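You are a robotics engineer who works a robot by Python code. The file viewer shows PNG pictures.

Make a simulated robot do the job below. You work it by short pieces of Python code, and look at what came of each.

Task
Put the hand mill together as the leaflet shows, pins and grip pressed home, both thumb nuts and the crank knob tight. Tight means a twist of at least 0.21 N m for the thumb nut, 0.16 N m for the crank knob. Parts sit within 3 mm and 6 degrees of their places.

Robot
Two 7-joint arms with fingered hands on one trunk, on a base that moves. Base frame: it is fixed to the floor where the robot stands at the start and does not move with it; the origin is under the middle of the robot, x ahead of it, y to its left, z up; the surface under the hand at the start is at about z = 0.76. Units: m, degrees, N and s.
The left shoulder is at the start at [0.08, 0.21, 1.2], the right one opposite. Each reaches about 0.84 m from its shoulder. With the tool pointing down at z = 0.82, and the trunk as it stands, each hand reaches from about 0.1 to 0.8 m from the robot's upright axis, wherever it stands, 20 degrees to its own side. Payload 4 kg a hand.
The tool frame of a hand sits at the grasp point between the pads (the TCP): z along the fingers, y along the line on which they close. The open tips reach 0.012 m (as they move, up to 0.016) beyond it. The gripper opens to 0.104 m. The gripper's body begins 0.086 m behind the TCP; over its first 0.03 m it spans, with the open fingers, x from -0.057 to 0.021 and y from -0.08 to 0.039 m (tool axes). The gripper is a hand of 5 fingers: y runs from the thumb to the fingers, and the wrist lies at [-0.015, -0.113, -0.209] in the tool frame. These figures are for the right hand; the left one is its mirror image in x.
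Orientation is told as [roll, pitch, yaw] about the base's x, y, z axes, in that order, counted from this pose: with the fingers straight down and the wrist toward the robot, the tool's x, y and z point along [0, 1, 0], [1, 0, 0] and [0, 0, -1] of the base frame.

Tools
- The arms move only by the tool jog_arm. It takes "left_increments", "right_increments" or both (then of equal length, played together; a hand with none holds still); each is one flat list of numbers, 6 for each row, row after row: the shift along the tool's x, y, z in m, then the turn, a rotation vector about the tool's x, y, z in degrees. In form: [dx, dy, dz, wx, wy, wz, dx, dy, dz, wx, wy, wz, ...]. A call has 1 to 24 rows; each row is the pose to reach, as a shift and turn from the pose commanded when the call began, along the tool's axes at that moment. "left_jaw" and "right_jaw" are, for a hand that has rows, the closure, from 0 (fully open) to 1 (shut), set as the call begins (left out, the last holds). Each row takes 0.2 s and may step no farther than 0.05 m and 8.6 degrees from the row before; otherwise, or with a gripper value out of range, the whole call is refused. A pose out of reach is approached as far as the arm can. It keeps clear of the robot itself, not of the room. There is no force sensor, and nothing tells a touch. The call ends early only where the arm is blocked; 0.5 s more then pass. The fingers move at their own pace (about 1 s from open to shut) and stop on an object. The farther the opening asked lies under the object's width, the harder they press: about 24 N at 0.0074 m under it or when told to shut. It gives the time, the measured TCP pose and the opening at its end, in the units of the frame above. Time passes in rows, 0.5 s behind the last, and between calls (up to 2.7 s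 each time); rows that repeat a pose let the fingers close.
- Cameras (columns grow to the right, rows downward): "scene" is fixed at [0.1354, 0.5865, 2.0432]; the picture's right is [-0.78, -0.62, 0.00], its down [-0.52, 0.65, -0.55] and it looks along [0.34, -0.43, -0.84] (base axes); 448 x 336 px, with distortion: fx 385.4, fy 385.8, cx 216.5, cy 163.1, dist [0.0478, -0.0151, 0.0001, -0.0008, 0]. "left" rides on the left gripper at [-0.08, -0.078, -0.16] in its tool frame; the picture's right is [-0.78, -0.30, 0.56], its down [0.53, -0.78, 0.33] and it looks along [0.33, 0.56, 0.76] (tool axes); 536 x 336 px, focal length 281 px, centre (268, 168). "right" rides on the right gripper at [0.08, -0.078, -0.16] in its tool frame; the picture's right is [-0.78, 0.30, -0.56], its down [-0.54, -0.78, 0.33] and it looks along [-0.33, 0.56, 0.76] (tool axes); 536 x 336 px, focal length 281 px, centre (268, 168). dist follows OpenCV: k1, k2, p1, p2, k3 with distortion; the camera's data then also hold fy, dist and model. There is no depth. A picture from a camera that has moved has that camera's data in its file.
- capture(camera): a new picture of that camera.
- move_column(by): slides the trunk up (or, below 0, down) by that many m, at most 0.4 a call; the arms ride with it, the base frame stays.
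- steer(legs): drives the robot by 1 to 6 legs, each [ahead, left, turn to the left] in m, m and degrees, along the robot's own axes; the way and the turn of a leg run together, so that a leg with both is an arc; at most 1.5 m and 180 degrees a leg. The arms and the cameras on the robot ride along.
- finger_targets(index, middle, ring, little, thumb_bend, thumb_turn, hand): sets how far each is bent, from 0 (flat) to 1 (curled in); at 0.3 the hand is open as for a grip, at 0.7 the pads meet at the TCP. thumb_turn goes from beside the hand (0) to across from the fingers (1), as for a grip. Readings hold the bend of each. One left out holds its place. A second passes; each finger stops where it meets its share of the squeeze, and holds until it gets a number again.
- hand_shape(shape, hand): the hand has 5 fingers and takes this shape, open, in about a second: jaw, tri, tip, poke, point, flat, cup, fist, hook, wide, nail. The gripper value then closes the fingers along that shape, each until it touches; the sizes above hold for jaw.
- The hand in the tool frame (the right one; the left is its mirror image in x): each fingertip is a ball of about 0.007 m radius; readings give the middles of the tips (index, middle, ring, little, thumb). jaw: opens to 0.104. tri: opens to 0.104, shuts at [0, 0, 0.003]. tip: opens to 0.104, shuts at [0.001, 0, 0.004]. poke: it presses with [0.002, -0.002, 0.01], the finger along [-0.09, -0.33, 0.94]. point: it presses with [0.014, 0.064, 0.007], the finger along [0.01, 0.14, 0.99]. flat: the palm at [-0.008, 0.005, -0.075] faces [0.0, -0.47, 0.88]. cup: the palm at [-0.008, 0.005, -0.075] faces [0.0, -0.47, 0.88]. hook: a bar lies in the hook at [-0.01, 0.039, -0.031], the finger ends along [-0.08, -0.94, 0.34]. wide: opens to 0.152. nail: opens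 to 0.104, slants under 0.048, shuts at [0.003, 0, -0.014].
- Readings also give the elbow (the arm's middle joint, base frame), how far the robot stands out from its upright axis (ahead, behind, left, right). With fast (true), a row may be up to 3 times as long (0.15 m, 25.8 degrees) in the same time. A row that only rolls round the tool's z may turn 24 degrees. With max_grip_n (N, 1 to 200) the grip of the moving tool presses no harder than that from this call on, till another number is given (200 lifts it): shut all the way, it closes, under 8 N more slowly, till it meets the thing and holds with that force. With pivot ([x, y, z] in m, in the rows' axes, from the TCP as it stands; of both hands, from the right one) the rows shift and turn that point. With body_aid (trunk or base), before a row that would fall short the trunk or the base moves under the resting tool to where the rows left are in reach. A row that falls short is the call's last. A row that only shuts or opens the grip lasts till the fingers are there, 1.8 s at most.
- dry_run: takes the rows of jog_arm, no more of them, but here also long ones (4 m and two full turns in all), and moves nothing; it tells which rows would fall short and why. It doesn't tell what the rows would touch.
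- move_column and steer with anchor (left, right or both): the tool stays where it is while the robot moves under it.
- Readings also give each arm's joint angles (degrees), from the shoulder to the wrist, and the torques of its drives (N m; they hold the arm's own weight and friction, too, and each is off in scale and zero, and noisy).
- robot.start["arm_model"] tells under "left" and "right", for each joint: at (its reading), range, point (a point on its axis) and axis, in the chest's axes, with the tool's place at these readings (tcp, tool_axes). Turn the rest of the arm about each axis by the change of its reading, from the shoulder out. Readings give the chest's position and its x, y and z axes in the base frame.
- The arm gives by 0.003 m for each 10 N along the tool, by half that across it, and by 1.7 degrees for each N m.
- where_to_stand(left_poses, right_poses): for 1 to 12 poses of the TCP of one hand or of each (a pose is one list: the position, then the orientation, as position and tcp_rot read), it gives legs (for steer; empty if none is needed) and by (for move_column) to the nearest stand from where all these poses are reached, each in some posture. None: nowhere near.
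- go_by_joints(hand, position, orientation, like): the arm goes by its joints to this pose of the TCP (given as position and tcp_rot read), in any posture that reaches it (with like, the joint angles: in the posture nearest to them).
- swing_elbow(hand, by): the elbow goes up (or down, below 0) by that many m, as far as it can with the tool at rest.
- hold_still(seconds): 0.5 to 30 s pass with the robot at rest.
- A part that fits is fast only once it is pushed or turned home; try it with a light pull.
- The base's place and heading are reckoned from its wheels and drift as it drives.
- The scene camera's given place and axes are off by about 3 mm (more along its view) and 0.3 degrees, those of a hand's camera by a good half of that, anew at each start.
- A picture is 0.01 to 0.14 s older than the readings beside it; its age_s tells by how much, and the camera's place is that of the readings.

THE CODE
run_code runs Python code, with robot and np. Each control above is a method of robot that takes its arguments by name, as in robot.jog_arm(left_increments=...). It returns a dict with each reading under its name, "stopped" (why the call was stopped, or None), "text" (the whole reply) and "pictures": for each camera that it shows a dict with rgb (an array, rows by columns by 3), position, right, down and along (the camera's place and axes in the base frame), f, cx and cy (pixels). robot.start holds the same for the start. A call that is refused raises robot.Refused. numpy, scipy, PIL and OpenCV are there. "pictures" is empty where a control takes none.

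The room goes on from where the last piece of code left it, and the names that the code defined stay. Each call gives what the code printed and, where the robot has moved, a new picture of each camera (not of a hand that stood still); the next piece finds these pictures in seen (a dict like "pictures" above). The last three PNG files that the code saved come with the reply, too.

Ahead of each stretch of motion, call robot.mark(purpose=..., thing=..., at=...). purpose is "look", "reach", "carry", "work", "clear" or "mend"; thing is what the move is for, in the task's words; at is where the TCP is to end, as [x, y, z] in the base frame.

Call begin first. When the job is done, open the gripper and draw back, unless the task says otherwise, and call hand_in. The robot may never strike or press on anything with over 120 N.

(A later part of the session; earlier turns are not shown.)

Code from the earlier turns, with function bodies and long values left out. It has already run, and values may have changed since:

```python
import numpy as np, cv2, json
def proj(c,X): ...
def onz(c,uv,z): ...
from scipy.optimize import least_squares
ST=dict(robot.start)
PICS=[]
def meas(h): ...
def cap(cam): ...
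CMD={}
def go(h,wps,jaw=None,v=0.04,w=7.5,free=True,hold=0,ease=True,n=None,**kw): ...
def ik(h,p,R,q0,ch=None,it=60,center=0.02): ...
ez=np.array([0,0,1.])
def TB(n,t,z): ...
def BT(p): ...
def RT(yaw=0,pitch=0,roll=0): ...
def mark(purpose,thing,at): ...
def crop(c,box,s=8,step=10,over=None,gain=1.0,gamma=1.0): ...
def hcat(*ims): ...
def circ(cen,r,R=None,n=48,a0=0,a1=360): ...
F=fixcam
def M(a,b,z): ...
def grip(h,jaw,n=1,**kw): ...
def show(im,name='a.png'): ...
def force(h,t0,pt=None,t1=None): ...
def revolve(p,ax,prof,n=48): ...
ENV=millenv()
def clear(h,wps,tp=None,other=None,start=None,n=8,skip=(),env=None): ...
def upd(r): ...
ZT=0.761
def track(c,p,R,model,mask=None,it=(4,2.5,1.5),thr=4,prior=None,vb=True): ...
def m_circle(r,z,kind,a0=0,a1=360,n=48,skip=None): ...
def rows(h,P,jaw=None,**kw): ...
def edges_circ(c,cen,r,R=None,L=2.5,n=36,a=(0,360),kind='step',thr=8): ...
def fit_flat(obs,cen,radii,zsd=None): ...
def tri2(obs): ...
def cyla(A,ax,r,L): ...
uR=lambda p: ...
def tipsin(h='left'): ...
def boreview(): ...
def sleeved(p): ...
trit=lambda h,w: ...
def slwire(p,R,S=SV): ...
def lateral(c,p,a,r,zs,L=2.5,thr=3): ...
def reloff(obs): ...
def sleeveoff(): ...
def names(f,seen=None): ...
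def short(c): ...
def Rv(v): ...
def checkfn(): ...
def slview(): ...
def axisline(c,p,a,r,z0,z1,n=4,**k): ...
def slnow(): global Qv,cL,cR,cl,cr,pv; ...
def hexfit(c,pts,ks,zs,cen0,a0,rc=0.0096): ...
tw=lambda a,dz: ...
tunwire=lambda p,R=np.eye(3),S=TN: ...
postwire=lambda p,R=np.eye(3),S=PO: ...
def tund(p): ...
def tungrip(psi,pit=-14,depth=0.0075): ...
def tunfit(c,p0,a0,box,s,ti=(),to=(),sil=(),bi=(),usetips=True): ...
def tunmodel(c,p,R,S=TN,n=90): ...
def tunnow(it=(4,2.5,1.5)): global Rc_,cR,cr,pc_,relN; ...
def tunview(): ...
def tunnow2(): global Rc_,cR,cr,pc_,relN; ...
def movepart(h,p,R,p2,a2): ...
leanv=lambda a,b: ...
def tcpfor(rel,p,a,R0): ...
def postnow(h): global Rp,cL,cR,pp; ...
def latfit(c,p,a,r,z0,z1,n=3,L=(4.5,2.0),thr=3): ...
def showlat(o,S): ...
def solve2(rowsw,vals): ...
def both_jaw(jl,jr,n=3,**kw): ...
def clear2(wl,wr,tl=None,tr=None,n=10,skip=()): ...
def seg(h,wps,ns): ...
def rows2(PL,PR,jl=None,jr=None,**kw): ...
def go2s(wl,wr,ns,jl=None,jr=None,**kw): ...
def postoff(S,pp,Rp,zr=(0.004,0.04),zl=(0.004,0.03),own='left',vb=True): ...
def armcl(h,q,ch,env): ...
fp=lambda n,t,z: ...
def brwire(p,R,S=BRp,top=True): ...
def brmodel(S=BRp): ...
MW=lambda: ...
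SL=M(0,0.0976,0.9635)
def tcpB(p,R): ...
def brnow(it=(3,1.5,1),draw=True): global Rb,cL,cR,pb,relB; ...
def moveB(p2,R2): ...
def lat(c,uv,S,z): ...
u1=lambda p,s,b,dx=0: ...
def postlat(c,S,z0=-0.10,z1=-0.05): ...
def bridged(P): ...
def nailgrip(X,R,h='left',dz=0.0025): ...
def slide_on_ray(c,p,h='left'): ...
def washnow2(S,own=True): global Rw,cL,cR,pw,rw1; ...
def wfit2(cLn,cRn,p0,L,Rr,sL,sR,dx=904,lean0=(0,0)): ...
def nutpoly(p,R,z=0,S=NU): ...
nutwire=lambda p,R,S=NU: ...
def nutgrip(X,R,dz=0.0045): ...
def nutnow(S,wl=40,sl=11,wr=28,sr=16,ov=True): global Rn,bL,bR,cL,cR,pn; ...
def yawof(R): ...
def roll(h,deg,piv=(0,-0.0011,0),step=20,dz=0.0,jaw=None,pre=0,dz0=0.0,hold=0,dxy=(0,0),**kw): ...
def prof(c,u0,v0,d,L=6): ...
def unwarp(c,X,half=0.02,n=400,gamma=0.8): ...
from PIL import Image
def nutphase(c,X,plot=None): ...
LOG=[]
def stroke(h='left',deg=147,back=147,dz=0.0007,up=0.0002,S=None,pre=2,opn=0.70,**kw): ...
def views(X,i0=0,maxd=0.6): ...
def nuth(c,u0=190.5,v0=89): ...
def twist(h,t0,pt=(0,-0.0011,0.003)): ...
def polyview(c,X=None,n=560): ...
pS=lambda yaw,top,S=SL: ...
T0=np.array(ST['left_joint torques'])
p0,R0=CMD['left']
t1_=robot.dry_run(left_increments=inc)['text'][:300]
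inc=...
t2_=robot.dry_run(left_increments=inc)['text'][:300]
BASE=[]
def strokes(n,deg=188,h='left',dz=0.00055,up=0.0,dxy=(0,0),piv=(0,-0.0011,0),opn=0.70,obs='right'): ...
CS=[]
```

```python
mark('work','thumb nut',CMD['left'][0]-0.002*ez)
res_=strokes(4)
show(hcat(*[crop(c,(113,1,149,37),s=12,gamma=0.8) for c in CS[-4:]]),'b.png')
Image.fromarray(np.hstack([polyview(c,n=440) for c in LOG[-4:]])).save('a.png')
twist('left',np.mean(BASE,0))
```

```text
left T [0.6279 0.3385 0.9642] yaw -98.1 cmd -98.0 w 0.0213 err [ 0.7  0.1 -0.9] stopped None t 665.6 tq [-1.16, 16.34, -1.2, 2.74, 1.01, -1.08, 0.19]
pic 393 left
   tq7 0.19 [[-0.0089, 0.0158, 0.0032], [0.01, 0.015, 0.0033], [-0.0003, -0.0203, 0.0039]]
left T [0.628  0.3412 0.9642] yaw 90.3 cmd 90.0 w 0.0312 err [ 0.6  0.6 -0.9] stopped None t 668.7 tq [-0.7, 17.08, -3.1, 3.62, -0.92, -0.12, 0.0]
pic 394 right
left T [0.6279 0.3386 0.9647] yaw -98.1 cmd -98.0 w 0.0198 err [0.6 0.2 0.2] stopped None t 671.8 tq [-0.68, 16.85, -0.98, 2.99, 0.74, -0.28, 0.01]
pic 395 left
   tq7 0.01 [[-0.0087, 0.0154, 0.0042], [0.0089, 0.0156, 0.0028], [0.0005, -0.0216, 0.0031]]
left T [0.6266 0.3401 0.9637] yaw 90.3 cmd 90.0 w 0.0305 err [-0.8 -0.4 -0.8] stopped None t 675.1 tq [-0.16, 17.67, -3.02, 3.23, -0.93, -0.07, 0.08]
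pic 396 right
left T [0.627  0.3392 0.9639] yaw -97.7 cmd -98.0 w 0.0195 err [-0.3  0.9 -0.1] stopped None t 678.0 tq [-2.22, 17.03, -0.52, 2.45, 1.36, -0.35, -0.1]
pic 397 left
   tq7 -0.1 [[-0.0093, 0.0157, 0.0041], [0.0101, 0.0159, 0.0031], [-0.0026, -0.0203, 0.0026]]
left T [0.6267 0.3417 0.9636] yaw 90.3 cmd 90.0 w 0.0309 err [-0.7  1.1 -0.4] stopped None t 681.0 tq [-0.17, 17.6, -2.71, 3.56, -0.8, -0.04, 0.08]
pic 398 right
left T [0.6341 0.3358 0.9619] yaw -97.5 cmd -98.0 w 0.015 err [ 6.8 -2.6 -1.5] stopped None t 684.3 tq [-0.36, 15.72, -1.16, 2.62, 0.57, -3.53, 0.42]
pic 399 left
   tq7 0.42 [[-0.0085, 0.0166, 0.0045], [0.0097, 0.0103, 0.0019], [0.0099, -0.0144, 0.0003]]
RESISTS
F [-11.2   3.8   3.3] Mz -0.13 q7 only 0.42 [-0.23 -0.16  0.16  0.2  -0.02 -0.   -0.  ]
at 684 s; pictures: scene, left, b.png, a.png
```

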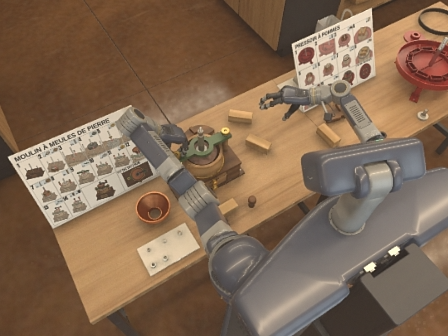

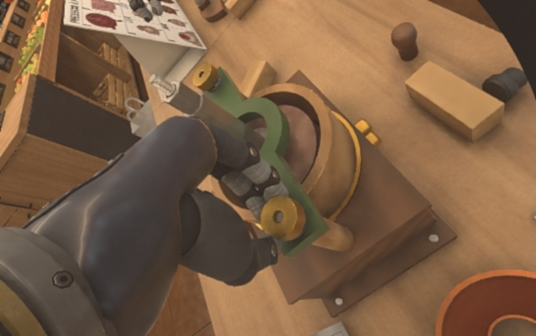

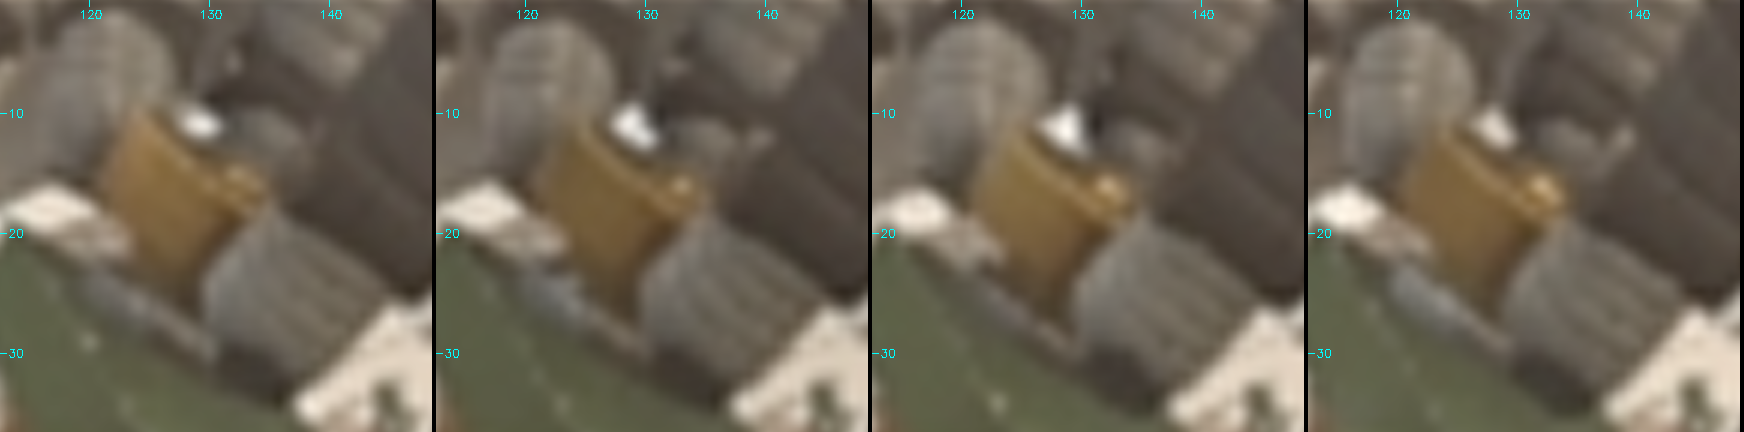

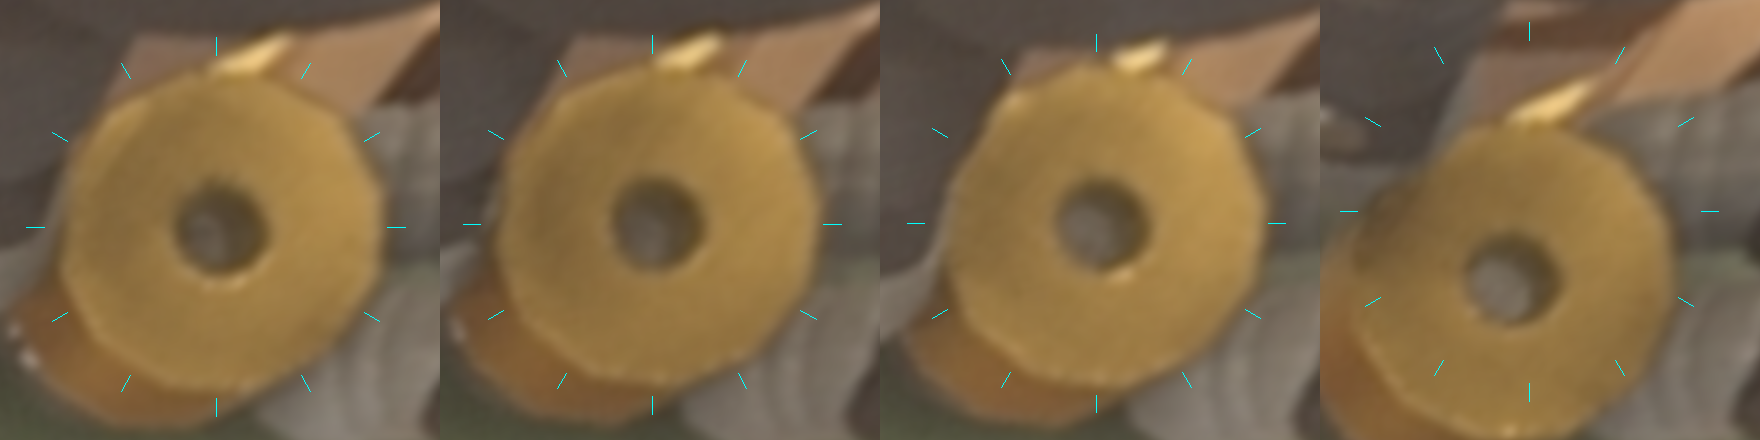

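```python
mark('work','thumb nut',CMD['left'][0])
roll('left',-55,jaw=0.68,pre=2,step=23)
c_a=F(cap('left'));Tb=np.array(ST['left_joint torques'])
roll('left',48,jaw=1,pre=3,step=12,max_grip_n=24)
c_b=F(cap('left'));print(np.array(ST['left_fingertips'])[[0,1,4]].tolist())
twist('left',np.mean(BASE[:-1],0))
Image.fromarray(np.hstack([polyview(c) for c in (LOG[-2],c_a,c_b)])).save('a.png')
```

```text
left T [0.6294 0.3388 0.9632] yaw -42.6 cmd -43.0 w 0.0332 err [ 1.2  0.1 -0.2] stopped None t 686.6 tq [-0.46, 15.01, -2.38, 3.52, 0.58, 0.5, -0.01]
pic 400 left
left T [0.6287 0.3386 0.9618] yaw -90.2 cmd -91.0 w 0.0174 err [ 1.3  0.2 -1.6] stopped None t 689.5 tq [-1.37, 16.51, -1.56, 3.15, 0.96, -1.27, -0.23]
pic 401 left
[[-0.0071, 0.0153, 0.0039], [0.008, 0.0117, 0.0036], [-0.0114, -0.0167, 0.0021]]
F [-1.   1.   0.4] Mz -0.47 q7 only -0.43 [ 0.04  0.11  0.42 -0.1   0.   -0.   -0.  ]
at 689 s; pictures: scene, left, a.png
```

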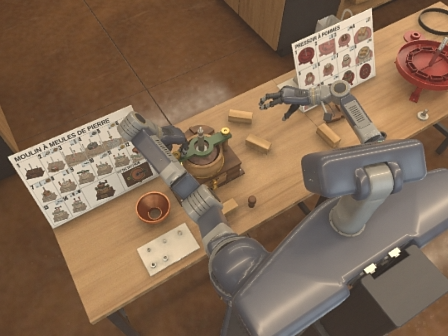

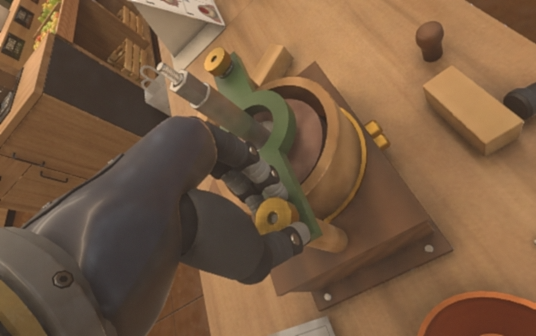

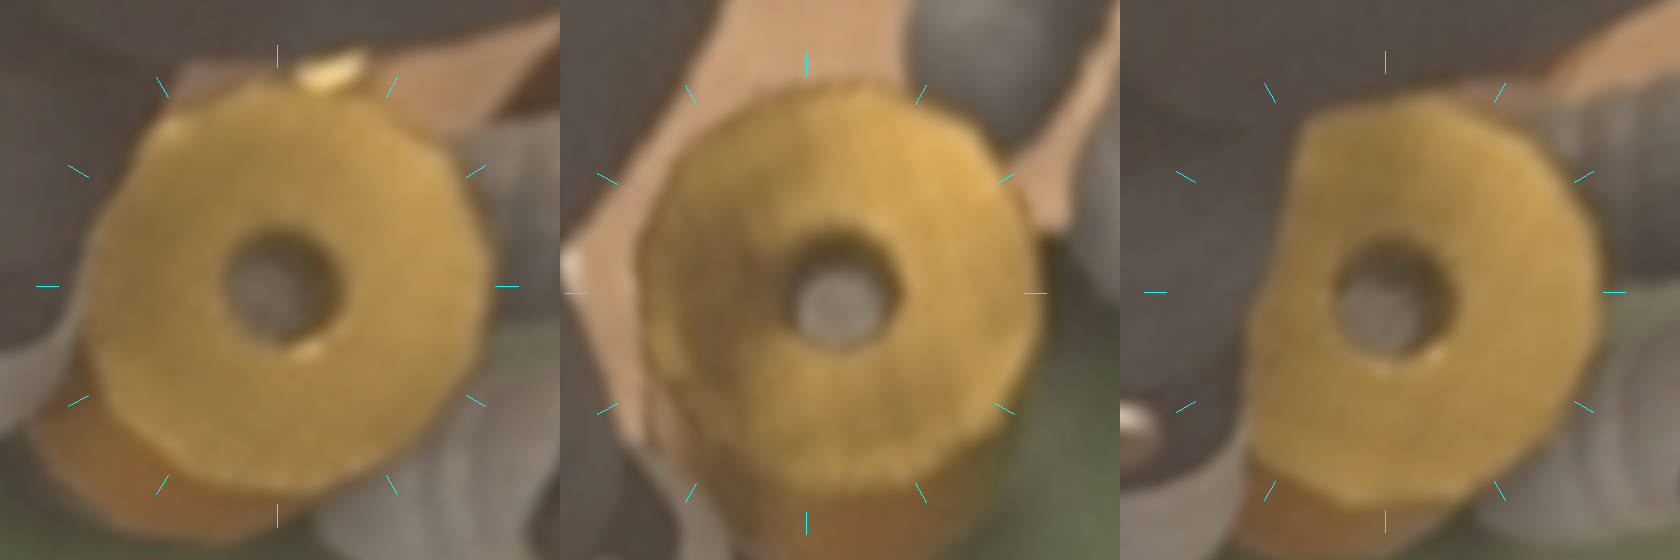

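```python
HP=TB(0.575,0.46,0.80)
vs=views(HP,100);print(sorted(vs,key=lambda x:x[2])[:30])
ims=[]
for i in (372,374,377):
    c=PICS[i];u_,v_=proj(c,HP[None])[0];hw=int(281*0.085/((HP-c['position'])@c['along']))+2
    ims.append(crop(c,(int(u_-hw),int(max(0,v_-hw)),int(u_+hw),int(min(336,v_+hw))),s=max(1,int(460/hw)),gamma=0.8))
show(hcat(*ims[:2]),'a.png');show(ims[2],'b.png')
```

```text
[(195, 0.354, 20, 234, 92), (197, 0.277, 22, 279, 75), (200, 0.26, 25, 174, 81), (319, 0.279, 25, 189, 74), (308, 0.263, 27, 158, 132), (327, 0.301, 27, 184, 79), (199, 0.266, 28, 189, 90), (317, 0.288, 28, 203, 83), (374, 0.288, 28, 220, 47), (320, 0.291, 29, 208, 91), (201, 0.27, 30, 196, 97), (306, 0.273, 31, 177, 145), (325, 0.315, 31, 204, 94), (101, 0.351, 32, 219, 234), (103, 0.351, 32, 219, 234), (105, 0.351, 32, 219, 234), (107, 0.351, 32, 219, 234), (109, 0.35, 32, 219, 234), (309, 0.275, 32, 183, 144), (328, 0.319, 33, 211, 100), (372, 0.303, 33, 240, 67), (111, 0.329, 34, 242, 222), (113, 0.329, 34, 242, 222), (116, 0.329, 34, 242, 222), (118, 0.328, 34, 242, 223), (120, 0.328, 34, 242, 223), (150, 0.358, 35, 353, 280), (162, 0.354, 35, 348, 287), (169, 0.353, 35, 349, 287), (174, 0.353, 35, 349, 287)]
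at 689 s; pictures: a.png, b.png
```

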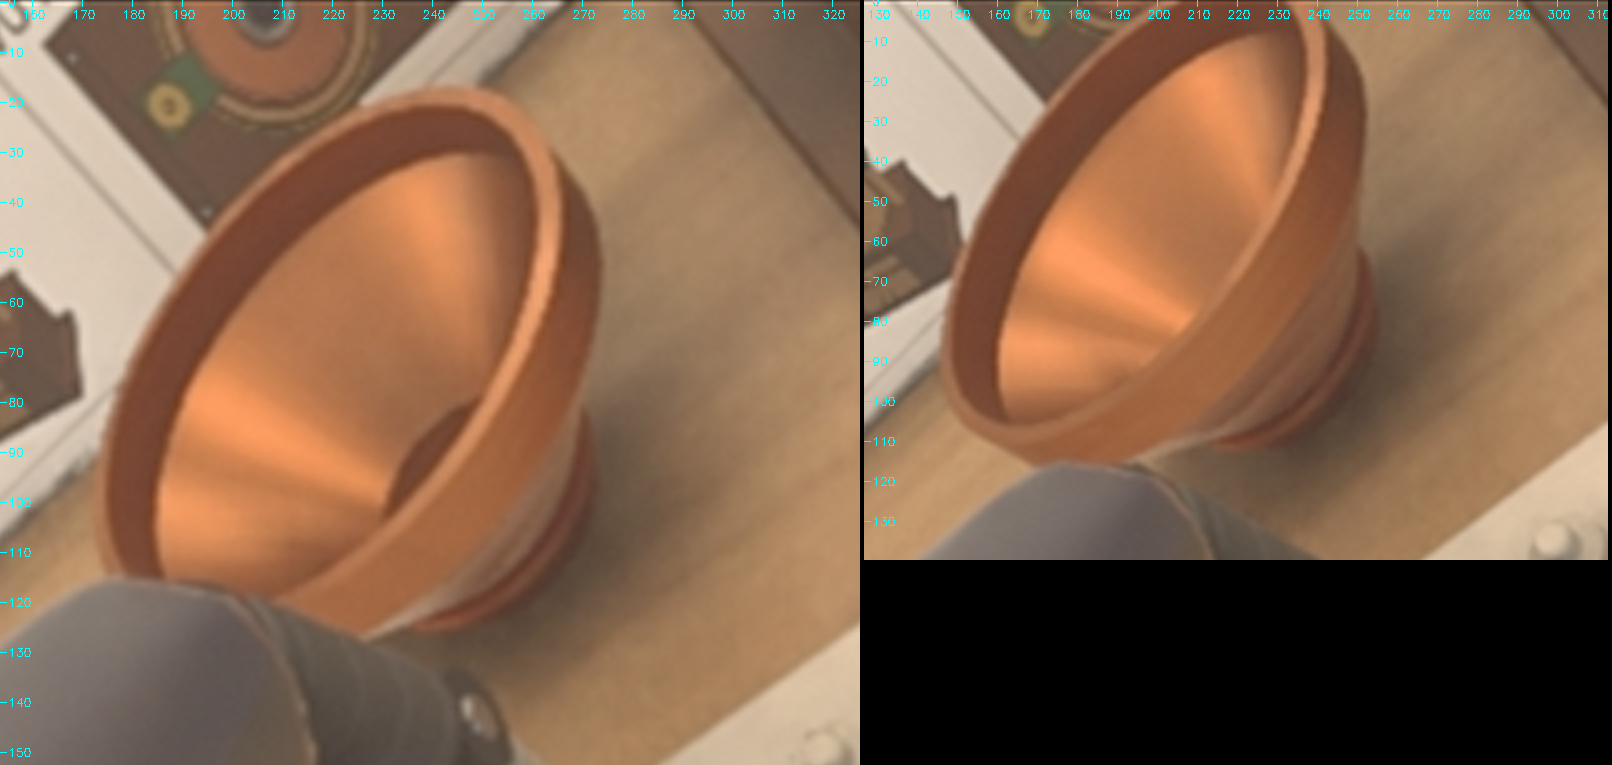

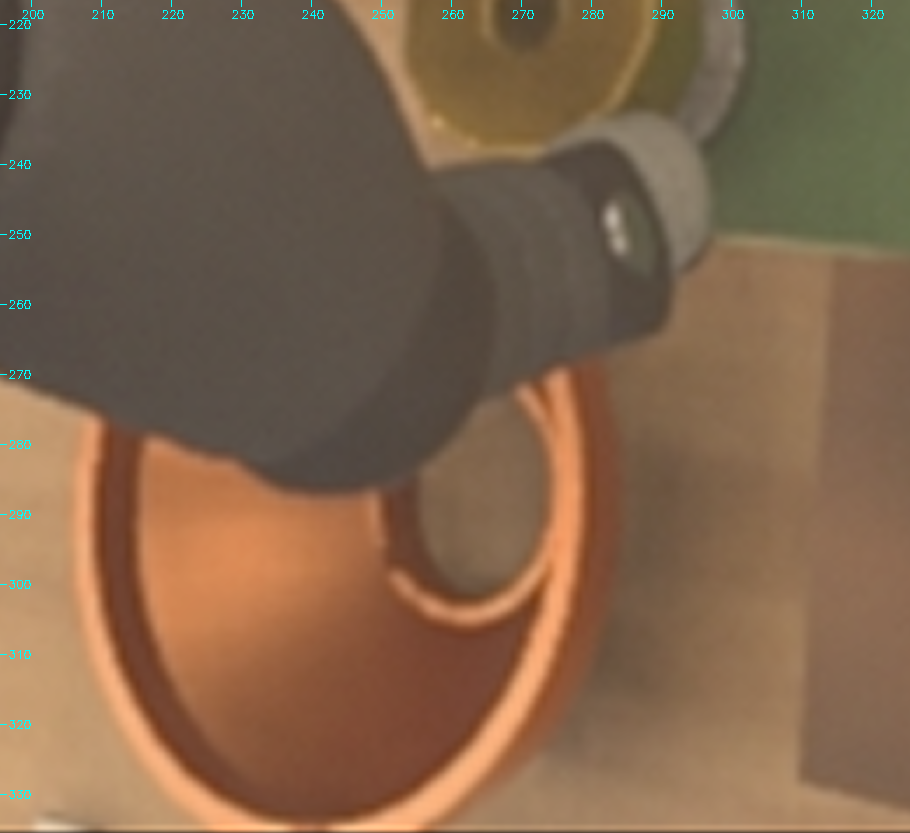

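```python
import linecache
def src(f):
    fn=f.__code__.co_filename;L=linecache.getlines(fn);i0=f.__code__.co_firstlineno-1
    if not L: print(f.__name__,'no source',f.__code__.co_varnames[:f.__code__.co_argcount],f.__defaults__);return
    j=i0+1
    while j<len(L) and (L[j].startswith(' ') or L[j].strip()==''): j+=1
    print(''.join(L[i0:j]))
for f in (edges_circ,fit_flat,track,m_circle,revolve,circ,crop,hexfit,onz,tri2,trit,clear): src(f)
```

```text
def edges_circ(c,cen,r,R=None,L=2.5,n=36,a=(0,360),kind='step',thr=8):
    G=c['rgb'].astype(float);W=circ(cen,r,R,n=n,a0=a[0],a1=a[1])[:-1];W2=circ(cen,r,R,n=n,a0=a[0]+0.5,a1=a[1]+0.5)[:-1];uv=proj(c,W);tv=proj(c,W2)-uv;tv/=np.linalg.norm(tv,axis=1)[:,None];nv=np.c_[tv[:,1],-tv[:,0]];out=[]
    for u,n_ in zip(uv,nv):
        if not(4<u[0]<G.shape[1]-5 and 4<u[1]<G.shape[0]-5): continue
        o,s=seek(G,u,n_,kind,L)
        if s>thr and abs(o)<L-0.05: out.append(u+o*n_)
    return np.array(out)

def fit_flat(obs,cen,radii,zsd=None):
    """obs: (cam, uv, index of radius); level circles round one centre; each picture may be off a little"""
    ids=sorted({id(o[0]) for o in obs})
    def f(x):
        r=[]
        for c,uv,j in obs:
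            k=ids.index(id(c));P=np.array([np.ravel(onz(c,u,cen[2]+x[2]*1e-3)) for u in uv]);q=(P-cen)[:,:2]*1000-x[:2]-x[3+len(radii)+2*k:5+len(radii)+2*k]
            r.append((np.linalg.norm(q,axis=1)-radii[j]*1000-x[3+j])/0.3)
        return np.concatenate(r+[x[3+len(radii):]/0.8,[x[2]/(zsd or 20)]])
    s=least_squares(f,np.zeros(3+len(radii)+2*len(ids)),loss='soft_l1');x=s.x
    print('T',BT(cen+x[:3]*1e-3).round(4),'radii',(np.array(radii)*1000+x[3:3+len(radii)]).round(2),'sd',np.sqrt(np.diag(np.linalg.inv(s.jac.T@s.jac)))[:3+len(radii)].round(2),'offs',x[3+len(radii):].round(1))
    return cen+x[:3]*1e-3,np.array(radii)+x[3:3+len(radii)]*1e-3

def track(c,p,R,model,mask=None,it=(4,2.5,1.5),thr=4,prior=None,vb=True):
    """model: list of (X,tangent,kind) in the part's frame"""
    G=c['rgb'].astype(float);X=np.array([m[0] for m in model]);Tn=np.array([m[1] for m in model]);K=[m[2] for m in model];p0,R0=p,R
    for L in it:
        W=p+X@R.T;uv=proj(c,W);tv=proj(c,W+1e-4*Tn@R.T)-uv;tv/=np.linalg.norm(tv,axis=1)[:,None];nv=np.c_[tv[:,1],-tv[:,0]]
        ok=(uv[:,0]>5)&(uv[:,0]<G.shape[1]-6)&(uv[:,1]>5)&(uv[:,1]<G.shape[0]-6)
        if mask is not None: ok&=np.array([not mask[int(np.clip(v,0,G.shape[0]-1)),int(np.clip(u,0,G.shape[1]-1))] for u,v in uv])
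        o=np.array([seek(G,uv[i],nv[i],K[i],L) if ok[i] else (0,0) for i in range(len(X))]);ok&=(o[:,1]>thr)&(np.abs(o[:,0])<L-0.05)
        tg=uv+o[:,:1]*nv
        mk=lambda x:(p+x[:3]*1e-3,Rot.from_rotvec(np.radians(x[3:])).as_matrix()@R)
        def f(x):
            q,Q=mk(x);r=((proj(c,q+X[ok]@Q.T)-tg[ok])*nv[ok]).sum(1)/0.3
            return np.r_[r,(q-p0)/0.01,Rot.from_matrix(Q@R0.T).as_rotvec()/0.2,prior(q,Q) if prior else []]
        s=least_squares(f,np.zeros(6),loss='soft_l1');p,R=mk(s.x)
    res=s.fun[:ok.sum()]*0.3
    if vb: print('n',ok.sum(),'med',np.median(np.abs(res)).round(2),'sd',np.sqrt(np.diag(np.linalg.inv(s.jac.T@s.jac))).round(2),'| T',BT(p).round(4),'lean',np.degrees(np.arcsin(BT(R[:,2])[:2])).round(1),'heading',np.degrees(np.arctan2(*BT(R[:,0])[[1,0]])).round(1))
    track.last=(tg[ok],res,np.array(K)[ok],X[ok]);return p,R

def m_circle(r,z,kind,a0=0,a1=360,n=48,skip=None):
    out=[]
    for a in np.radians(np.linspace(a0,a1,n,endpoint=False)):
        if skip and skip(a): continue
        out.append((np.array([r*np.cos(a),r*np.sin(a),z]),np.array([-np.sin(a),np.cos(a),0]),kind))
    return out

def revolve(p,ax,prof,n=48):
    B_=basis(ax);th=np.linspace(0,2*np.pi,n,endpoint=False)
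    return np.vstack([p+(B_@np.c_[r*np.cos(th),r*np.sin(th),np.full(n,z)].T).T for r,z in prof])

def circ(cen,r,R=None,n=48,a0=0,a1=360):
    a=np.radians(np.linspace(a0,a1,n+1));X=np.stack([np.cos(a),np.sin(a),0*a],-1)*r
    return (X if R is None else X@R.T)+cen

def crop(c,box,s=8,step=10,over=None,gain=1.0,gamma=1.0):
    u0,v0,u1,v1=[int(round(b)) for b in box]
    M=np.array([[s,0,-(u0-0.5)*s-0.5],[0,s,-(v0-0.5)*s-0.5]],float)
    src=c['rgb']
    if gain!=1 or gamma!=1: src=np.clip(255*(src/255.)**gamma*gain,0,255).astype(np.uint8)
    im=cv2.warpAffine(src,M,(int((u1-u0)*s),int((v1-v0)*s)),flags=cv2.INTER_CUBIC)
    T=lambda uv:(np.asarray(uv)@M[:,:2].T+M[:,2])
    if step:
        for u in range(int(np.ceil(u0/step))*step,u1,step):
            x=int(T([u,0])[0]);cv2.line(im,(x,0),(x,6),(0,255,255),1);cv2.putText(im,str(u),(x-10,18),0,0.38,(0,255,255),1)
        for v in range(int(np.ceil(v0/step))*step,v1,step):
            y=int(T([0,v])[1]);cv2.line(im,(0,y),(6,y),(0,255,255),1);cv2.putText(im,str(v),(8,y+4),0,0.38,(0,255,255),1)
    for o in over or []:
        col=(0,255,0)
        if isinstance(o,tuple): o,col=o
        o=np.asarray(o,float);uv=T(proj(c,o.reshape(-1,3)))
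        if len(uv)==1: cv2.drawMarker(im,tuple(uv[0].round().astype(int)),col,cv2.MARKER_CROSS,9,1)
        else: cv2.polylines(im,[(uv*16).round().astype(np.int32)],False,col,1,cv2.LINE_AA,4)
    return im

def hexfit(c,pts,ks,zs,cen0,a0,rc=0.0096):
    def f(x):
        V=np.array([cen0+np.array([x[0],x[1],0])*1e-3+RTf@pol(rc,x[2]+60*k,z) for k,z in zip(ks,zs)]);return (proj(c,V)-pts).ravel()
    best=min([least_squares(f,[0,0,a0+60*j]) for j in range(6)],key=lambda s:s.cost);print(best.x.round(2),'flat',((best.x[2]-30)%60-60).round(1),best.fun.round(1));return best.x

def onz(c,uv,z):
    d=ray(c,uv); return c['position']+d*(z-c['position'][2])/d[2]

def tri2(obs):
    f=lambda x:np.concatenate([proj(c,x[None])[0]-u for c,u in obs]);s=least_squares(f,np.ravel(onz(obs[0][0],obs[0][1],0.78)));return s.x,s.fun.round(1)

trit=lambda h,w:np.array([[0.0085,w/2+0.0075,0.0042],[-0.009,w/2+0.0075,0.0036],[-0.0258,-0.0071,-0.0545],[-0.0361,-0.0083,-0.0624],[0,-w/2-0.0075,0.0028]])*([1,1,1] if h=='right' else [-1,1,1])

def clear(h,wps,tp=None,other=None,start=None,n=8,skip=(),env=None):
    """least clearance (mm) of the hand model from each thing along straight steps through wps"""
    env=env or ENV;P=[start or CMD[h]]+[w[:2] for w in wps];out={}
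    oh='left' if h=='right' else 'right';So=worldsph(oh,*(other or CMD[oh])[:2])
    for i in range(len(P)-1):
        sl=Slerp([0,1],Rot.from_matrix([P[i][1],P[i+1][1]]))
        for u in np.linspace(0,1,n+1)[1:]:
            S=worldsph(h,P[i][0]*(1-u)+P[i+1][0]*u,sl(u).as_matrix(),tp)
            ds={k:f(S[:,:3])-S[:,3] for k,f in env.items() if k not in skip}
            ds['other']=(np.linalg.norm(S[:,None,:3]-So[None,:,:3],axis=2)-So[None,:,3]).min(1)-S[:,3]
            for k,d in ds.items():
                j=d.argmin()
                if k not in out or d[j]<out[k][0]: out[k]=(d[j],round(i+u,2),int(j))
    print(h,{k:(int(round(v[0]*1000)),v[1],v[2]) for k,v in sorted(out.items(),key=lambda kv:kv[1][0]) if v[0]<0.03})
at 689 s; pictures: none, as the robot has not moved
```

```python
pts372=np.array([[240,17],[255,20],[264,35],[265,55],[258,76],[243,97],[225,112],[174,100],[177,82],[187,58],[205,35],[222,22]],float)
pts377=np.array([[206,290],[208,308],[217,324],[270,320],[277,300],[278,280]],float)
pts374=np.array([[146,93],[150,70],[163,45],[180,22],[242,12],[237,42],[223,68],[203,92],[180,107],[158,109]],float)
HC,rr_=fit_flat([(PICS[372],pts372,0),(PICS[377],pts377,0),(PICS[374],pts374,0)],TB(0.575,0.46,0.825),[0.06])
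ids=(372,374,377,319,320,325,328,375)
for it in range(2):
    obs=[(PICS[i],edges_circ(PICS[i],HC,rr_[0],L=2.0,n=60),0) for i in ids];obs=[o for o in obs if len(o[1])>5]
    HC2,rr2=fit_flat(obs,HC,rr_)
ims=[]
for i in (372,319,325,377):
    c=PICS[i];u_,v_=proj(c,HP[None])[0];hw=int(281*0.08/((HP-c['position'])@c['along']))+2
    ims.append(crop(c,(int(u_-hw),int(v_-hw),int(u_+hw),int(v_+hw)),s=max(1,int(460/hw)),gamma=0.8,over=[circ(HC,rr_[0]),(circ(HC-0.015*ez,rr_[0]),(255,0,0)),(circ(np.r_[HC[:2],ZT],0.025),(0,255,255)),(circ(np.r_[HC[:2],ZT+0.01],0.033),(255,255,0))]))
show(hcat(*ims[:2]),'a.png');show(hcat(*ims[2:]),'b.png')
```

```text
T [0.5682 0.4795 0.8208] radii [59.23] sd [1.47 0.78 0.79 0.39] offs [ 0.6 -3.2 -0.6  0.6  0.   0.3]
T [0.5623 0.4772 0.8252] radii [57.12] sd [0.76 0.65 0.35 0.14] offs [-1.  -0.3 -0.  -3.   0.4  2.4  5.4 -4.7 -1.3  1.1  4.4 -4.7 -0.   4.2
 -0.9  0.6]
T [0.5623 0.4772 0.8252] radii [57.12] sd [0.76 0.65 0.35 0.14] offs [-1.  -0.3 -0.  -3.   0.4  2.4  5.4 -4.7 -1.3  1.1  4.4 -4.7 -0.   4.2
 -0.9  0.6]
at 689 s; pictures: a.png, b.png
```

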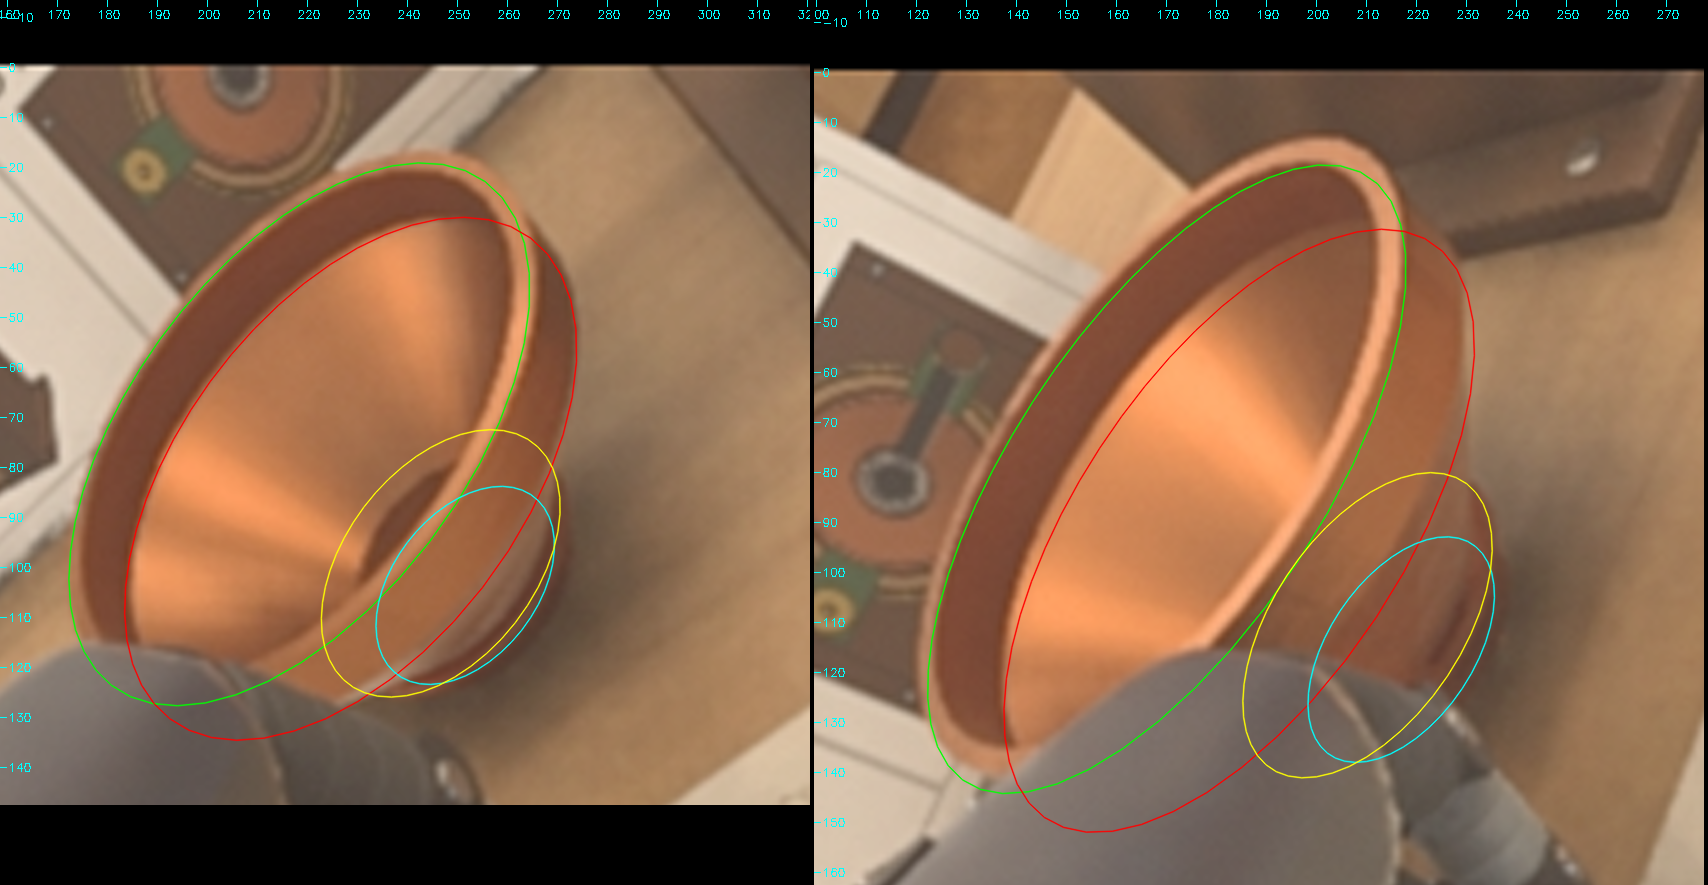

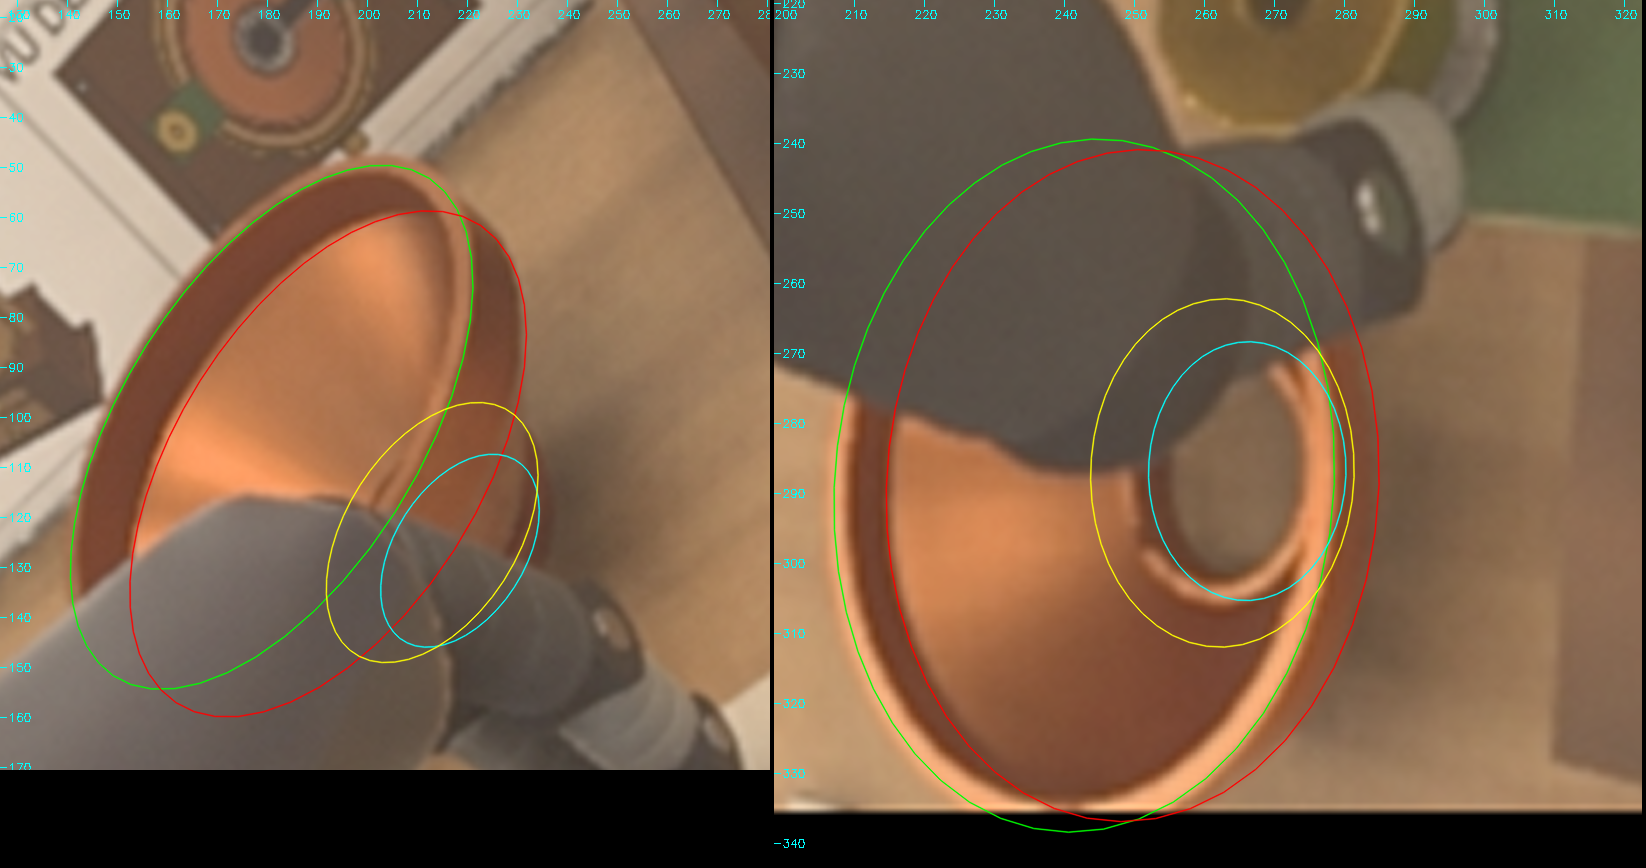

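```python
def d2curve(c,W,uv):
    P=proj(c,W);A,B=P[:-1],P[1:];d=B-A;t_=np.clip(((uv[:,None]-A)*d).sum(2)/(d*d).sum(1),0,1);Q=A+t_[...,None]*d;D=np.linalg.norm(uv[:,None]-Q,axis=2);j=D.argmin(1);k=np.arange(len(uv))
    e=uv-Q[k,j];return (e[:,0]*d[j,1]-e[:,1]*d[j,0])/np.linalg.norm(d[j],axis=1)
def fitpix(obs,cen,prof,free,sdo=0.7):
    """obs: (cam, uv, index); prof: list of [r,z]; free: list of (index, 0 for r or 1 for z)"""
    ids=sorted({id(o[0]) for o in obs});prof=np.array(prof,float);nf=len(free)
    def mk(x):
        pr=prof.copy()
        for k,(i,j) in enumerate(free): pr[i,j]+=x[3+k]*1e-3
        return cen+x[:3]*1e-3,pr
    def f(x):
        C,pr=mk(x);r=[]
        for c,uv,j in obs:
            k=ids.index(id(c));o=x[3+nf+2*k:5+nf+2*k];r.append(d2curve(c,circ(C+pr[j,1]*ez,pr[j,0],n=120),uv+o)/0.4)
        return np.concatenate(r+[x[3+nf:]/sdo])
    s=least_squares(f,np.zeros(3+nf+2*len(ids)),loss='soft_l1');C,pr=mk(s.x)
    print('T',BT(C).round(4),(pr*1000).round(1).tolist(),'sd',np.sqrt(np.diag(np.linalg.inv(s.jac.T@s.jac)))[:3+nf].round(2),'offs',s.x[3+nf:].round(1),'med',np.median(abs(s.fun)*0.4).round(2));return C,pr
pts319=np.array([[200,13],[212,18],[217,35],[214,58],[203,84],[185,108],[120,120],[123,100],[135,72],[152,48],[175,25],[130,139]],float)
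pts325=np.array([[200,48],[215,54],[221,72],[217,95],[141,125],[147,100],[160,78],[180,57]],float)
obs=[(PICS[372],pts372,0),(PICS[377],pts377,0),(PICS[374],pts374,0),(PICS[319],pts319,0),(PICS[325],pts325,0)]
HC,HPR=fitpix(obs,TB(0.575,0.475,0.82),[[0.059,0]],[(0,0)])
def hopshow(HC,HPR,ids=(372,319,374,377)):
    ims=[];cols=[(0,255,0),(255,0,0),(0,255,255),(255,255,0),(255,0,255),(255,255,255),(0,0,255)]
    for i in ids:
        c=PICS[i] if isinstance(i,int) else i;u_,v_=proj(c,(HC-0.025*ez)[None])[0];hw=int(281*0.08/((HC-0.025*ez-c['position'])@c['along']))+2
        ims.append(crop(c,(int(u_-hw),int(v_-hw),int(u_+hw),int(v_+hw)),s=max(1,int(460/hw)),gamma=0.8,over=[(circ(HC+z_*ez,r_),cols[k]) for k,(r_,z_) in enumerate(HPR)]))
    show(hcat(*ims[:2]),'a.png')
    if len(ims)>2: show(hcat(*ims[2:]),'b.png')
hopshow(HC,[HPR[0],[HPR[0,0]-0.004,0],[HPR[0,0],-0.013],[0.033,ZT+0.012-HC[2]],[0.021,ZT-HC[2]]])
```

```text
T [0.5668 0.4782 0.8223] [[59.3, 0.0]] sd [1.27 0.49 0.76 0.32] offs [ 0.1  0.2 -0.8  0.9  0.3  0.5  1.2  1.7 -0.2 -0.4] med 0.42
at 689 s; pictures: a.png, b.png
```

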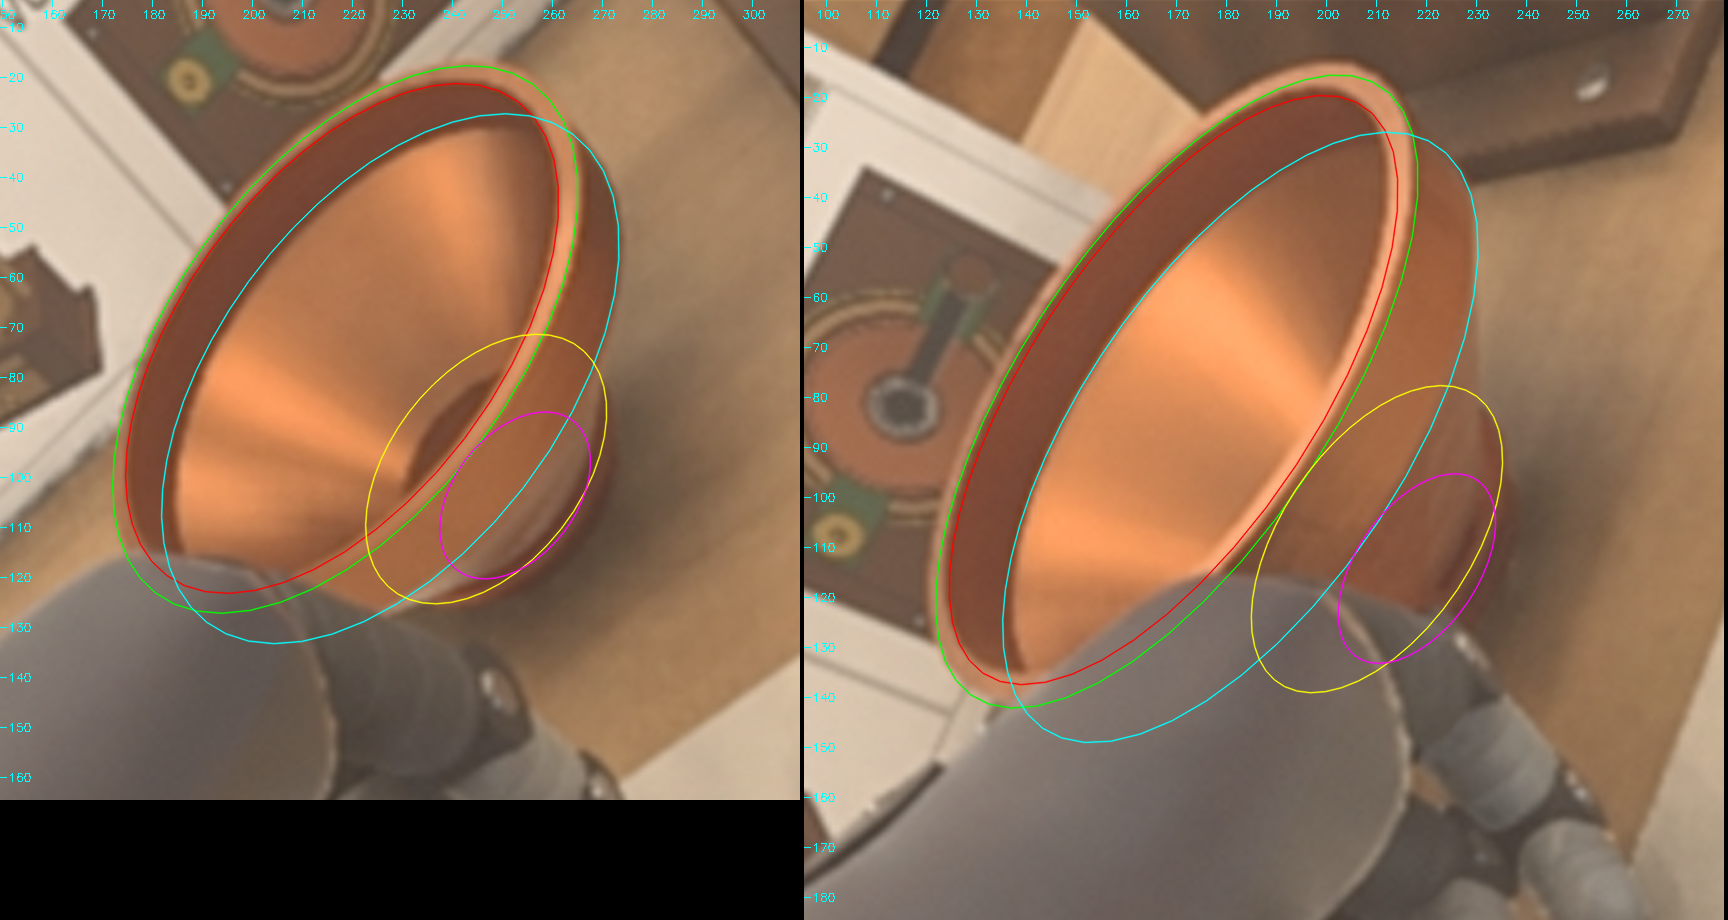

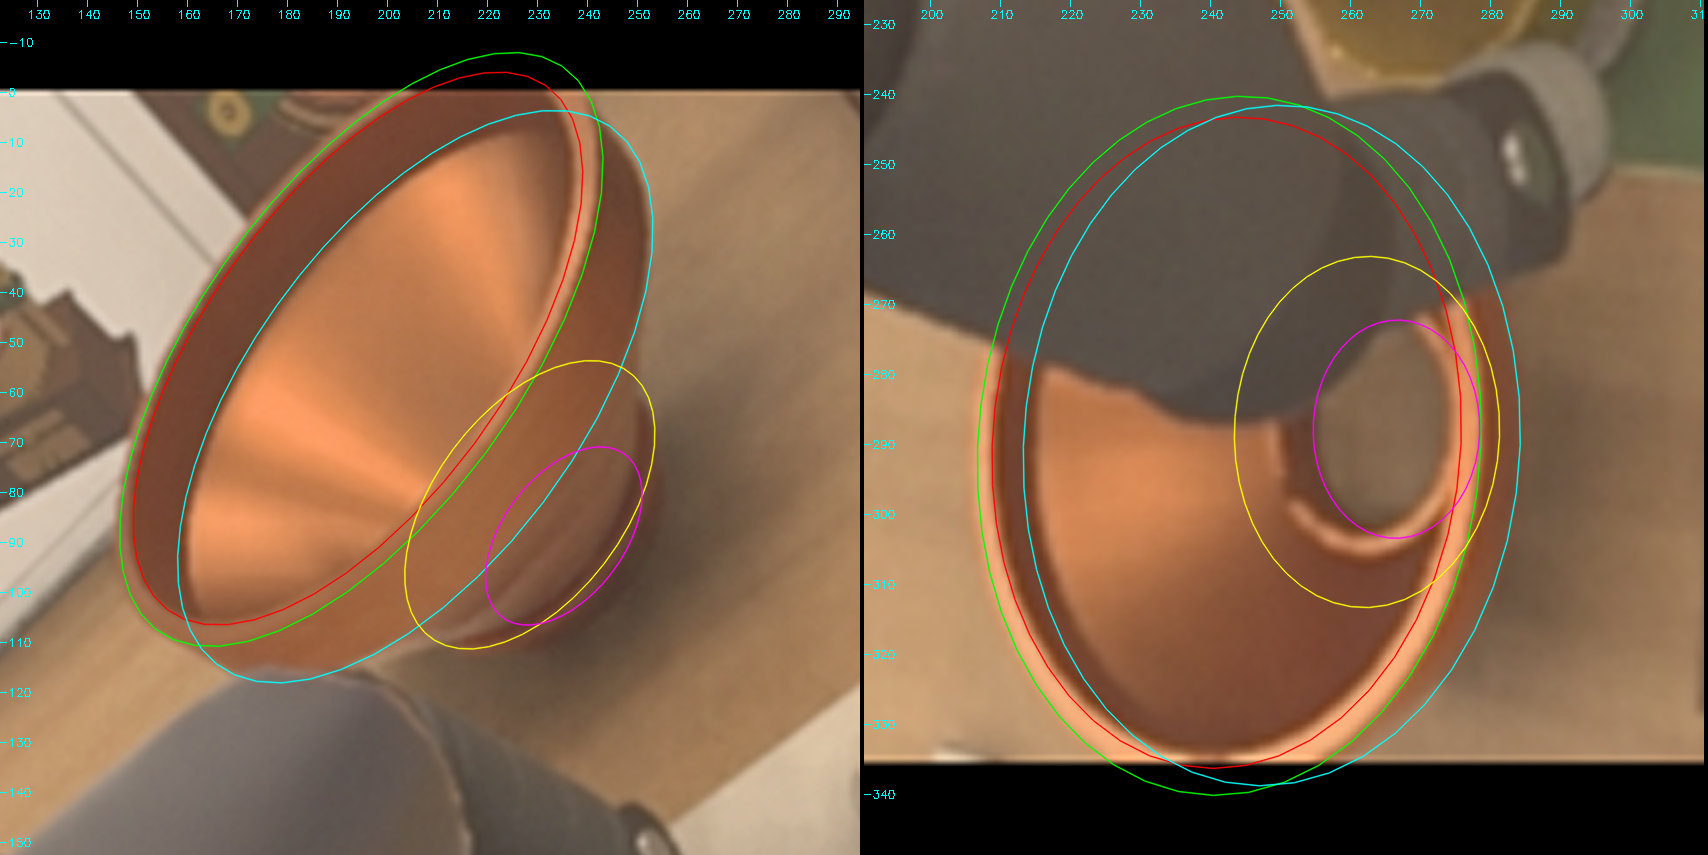

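```python
ENV['nutL']=cyla(np.r_[SL[:2],0.9505],ez,0.015,0.0175)
ENV['hopper']=cyla(np.r_[HC[:2],ZT],ez,0.0595,HC[2]-ZT)
widet=lambda h,w:np.array([[0.006,w/2+0.0075,-0.008],[-0.011,w/2+0.0075,-0.007],[-0.028,w/2+0.0075,-0.011],[-0.043,w/2+0.005,-0.03],[0,-w/2-0.0075,-0.01]])*([1,1,1] if h=='right' else [-1,1,1])
q0=ST['left_joint angles']
for yy in (20,0,-20,-40):
    R_=RT(yy);pg=HC-0.012*ez-R_@np.array([0.005,0,0]);print('yaw',yy,np.round(ik('left',pg,R_,q0)[0]),end=' ')
    clear('left',[(pg,R_)],tp=widet('left',0.152),start=(pg+0.06*ez,R_),skip=('hopper',))
    for z_ in (1.11,0.99):
        r_=ik('left',M(0,0,z_),R_,q0);print('    ',z_,np.round(r_[0]),np.round(r_[1:3],2))
```

```text
yaw 20 [-34.  20.  48.  91. -18. -68.   4.] left {}
     1.11 [-52.  77.  43.  71. -67. -91.  14.] [0.01 0.  ]
     0.99 [-52.  59.  42.  74. -55. -84.  22.] [0. 0.]
yaw 0 [-28.  21.  49.  91.  -2. -70. -24.] left {}
     1.11 [-50.  76.  44.  76. -53. -92.  -7.] [0. 0.]
     0.99 [-47.  55.  38.  80. -37. -85.   1.] [0.01 0.  ]
yaw -20 [-17.  23.  43.  87.  11. -78. -48.] left {}
     1.11 [-43.  75.  41.  77. -37. -98. -26.] [0.01 0.  ]
     0.99 [-43.  56.  41.  80. -24. -87. -22.] [0.01 0.  ]
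yaw -40 [ -3.  27.  32.  79.  20. -88. -66.] left {}
     1.11 [ -12.   67.   -2.   73.   18. -105.  -16.] [0. 0.]
     0.99 [-41.  61.  49.  76. -18. -92. -46.] [0.01 0.  ]
at 689 s; pictures: none, as the robot has not moved
```

```python
p0,R0=CMD['left']
Rg=RT(0);pg=HC-0.012*ez-Rg@np.array([0.005,0,0])
wps=[(p0+0.028*ez,RT(-86),0.02),(TB(0.60,0.40,0.99),RT(-50)),(pg+0.09*ez+TB(0,-0.01,0)-TB(0,0,0),RT(-10)),(pg+0.05*ez,Rg)]
clear('left',wps,tp=trit('left',0.04))
mark('clear','thumb nut',wps[0][0])
grip('left',0.62,1,max_grip_n=14)
mark('reach','hopper',pg)
go('left',wps,jaw=0.0)
upd(robot.hand_shape(shape='wide',hand='left'));print(np.array(ST['left_fingertips']),ST['left_width'],BT(meas('left')[0]))
cL=F(cap('left'))
hopshow(HC,[HPR[0],[HPR[0,0]-0.004,0],[HPR[0,0],-0.014],[0.034,0.770-HC[2]],[0.021,ZT-HC[2]]],ids=(cL,))
```

```text
left {'nutL': (5, np.float64(0.12), 51), 'bridge': (9, np.float64(0.12), 19), 'studL': (15, np.float64(0.12), 51), 'hopper': (27, np.float64(4.0), 19), 'postL': (28, np.float64(0.12), 51)}
left grip w 0.0396 bend [0.55, 0.55, 0.96, 0.98, 0.55, 1.0] err [-0.7  1.7 -1.1] t 691.0
[[-0.0088  0.0268  0.0039]
 [ 0.0089  0.0274  0.0036]
 [ 0.0248 -0.0062 -0.0572]
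 [ 0.0368 -0.0082 -0.0641]
 [-0.0015 -0.0278  0.003 ]]
left T [0.5664 0.4741 0.8582] w 0.097 err mm [-0.5  0.9 -2.1] deg [ 0.  -0.2  0.2] t 694.4
[[-0.0064  0.0825 -0.0136]
 [ 0.0117  0.081  -0.0115]
 [ 0.0285  0.0792 -0.0141]
 [ 0.0457  0.0696 -0.0285]
 [-0.0001 -0.0834 -0.0143]] 0.1507 [0.5665 0.4738 0.8583]
pic 402 left
at 696 s; pictures: scene, left, a.png
```

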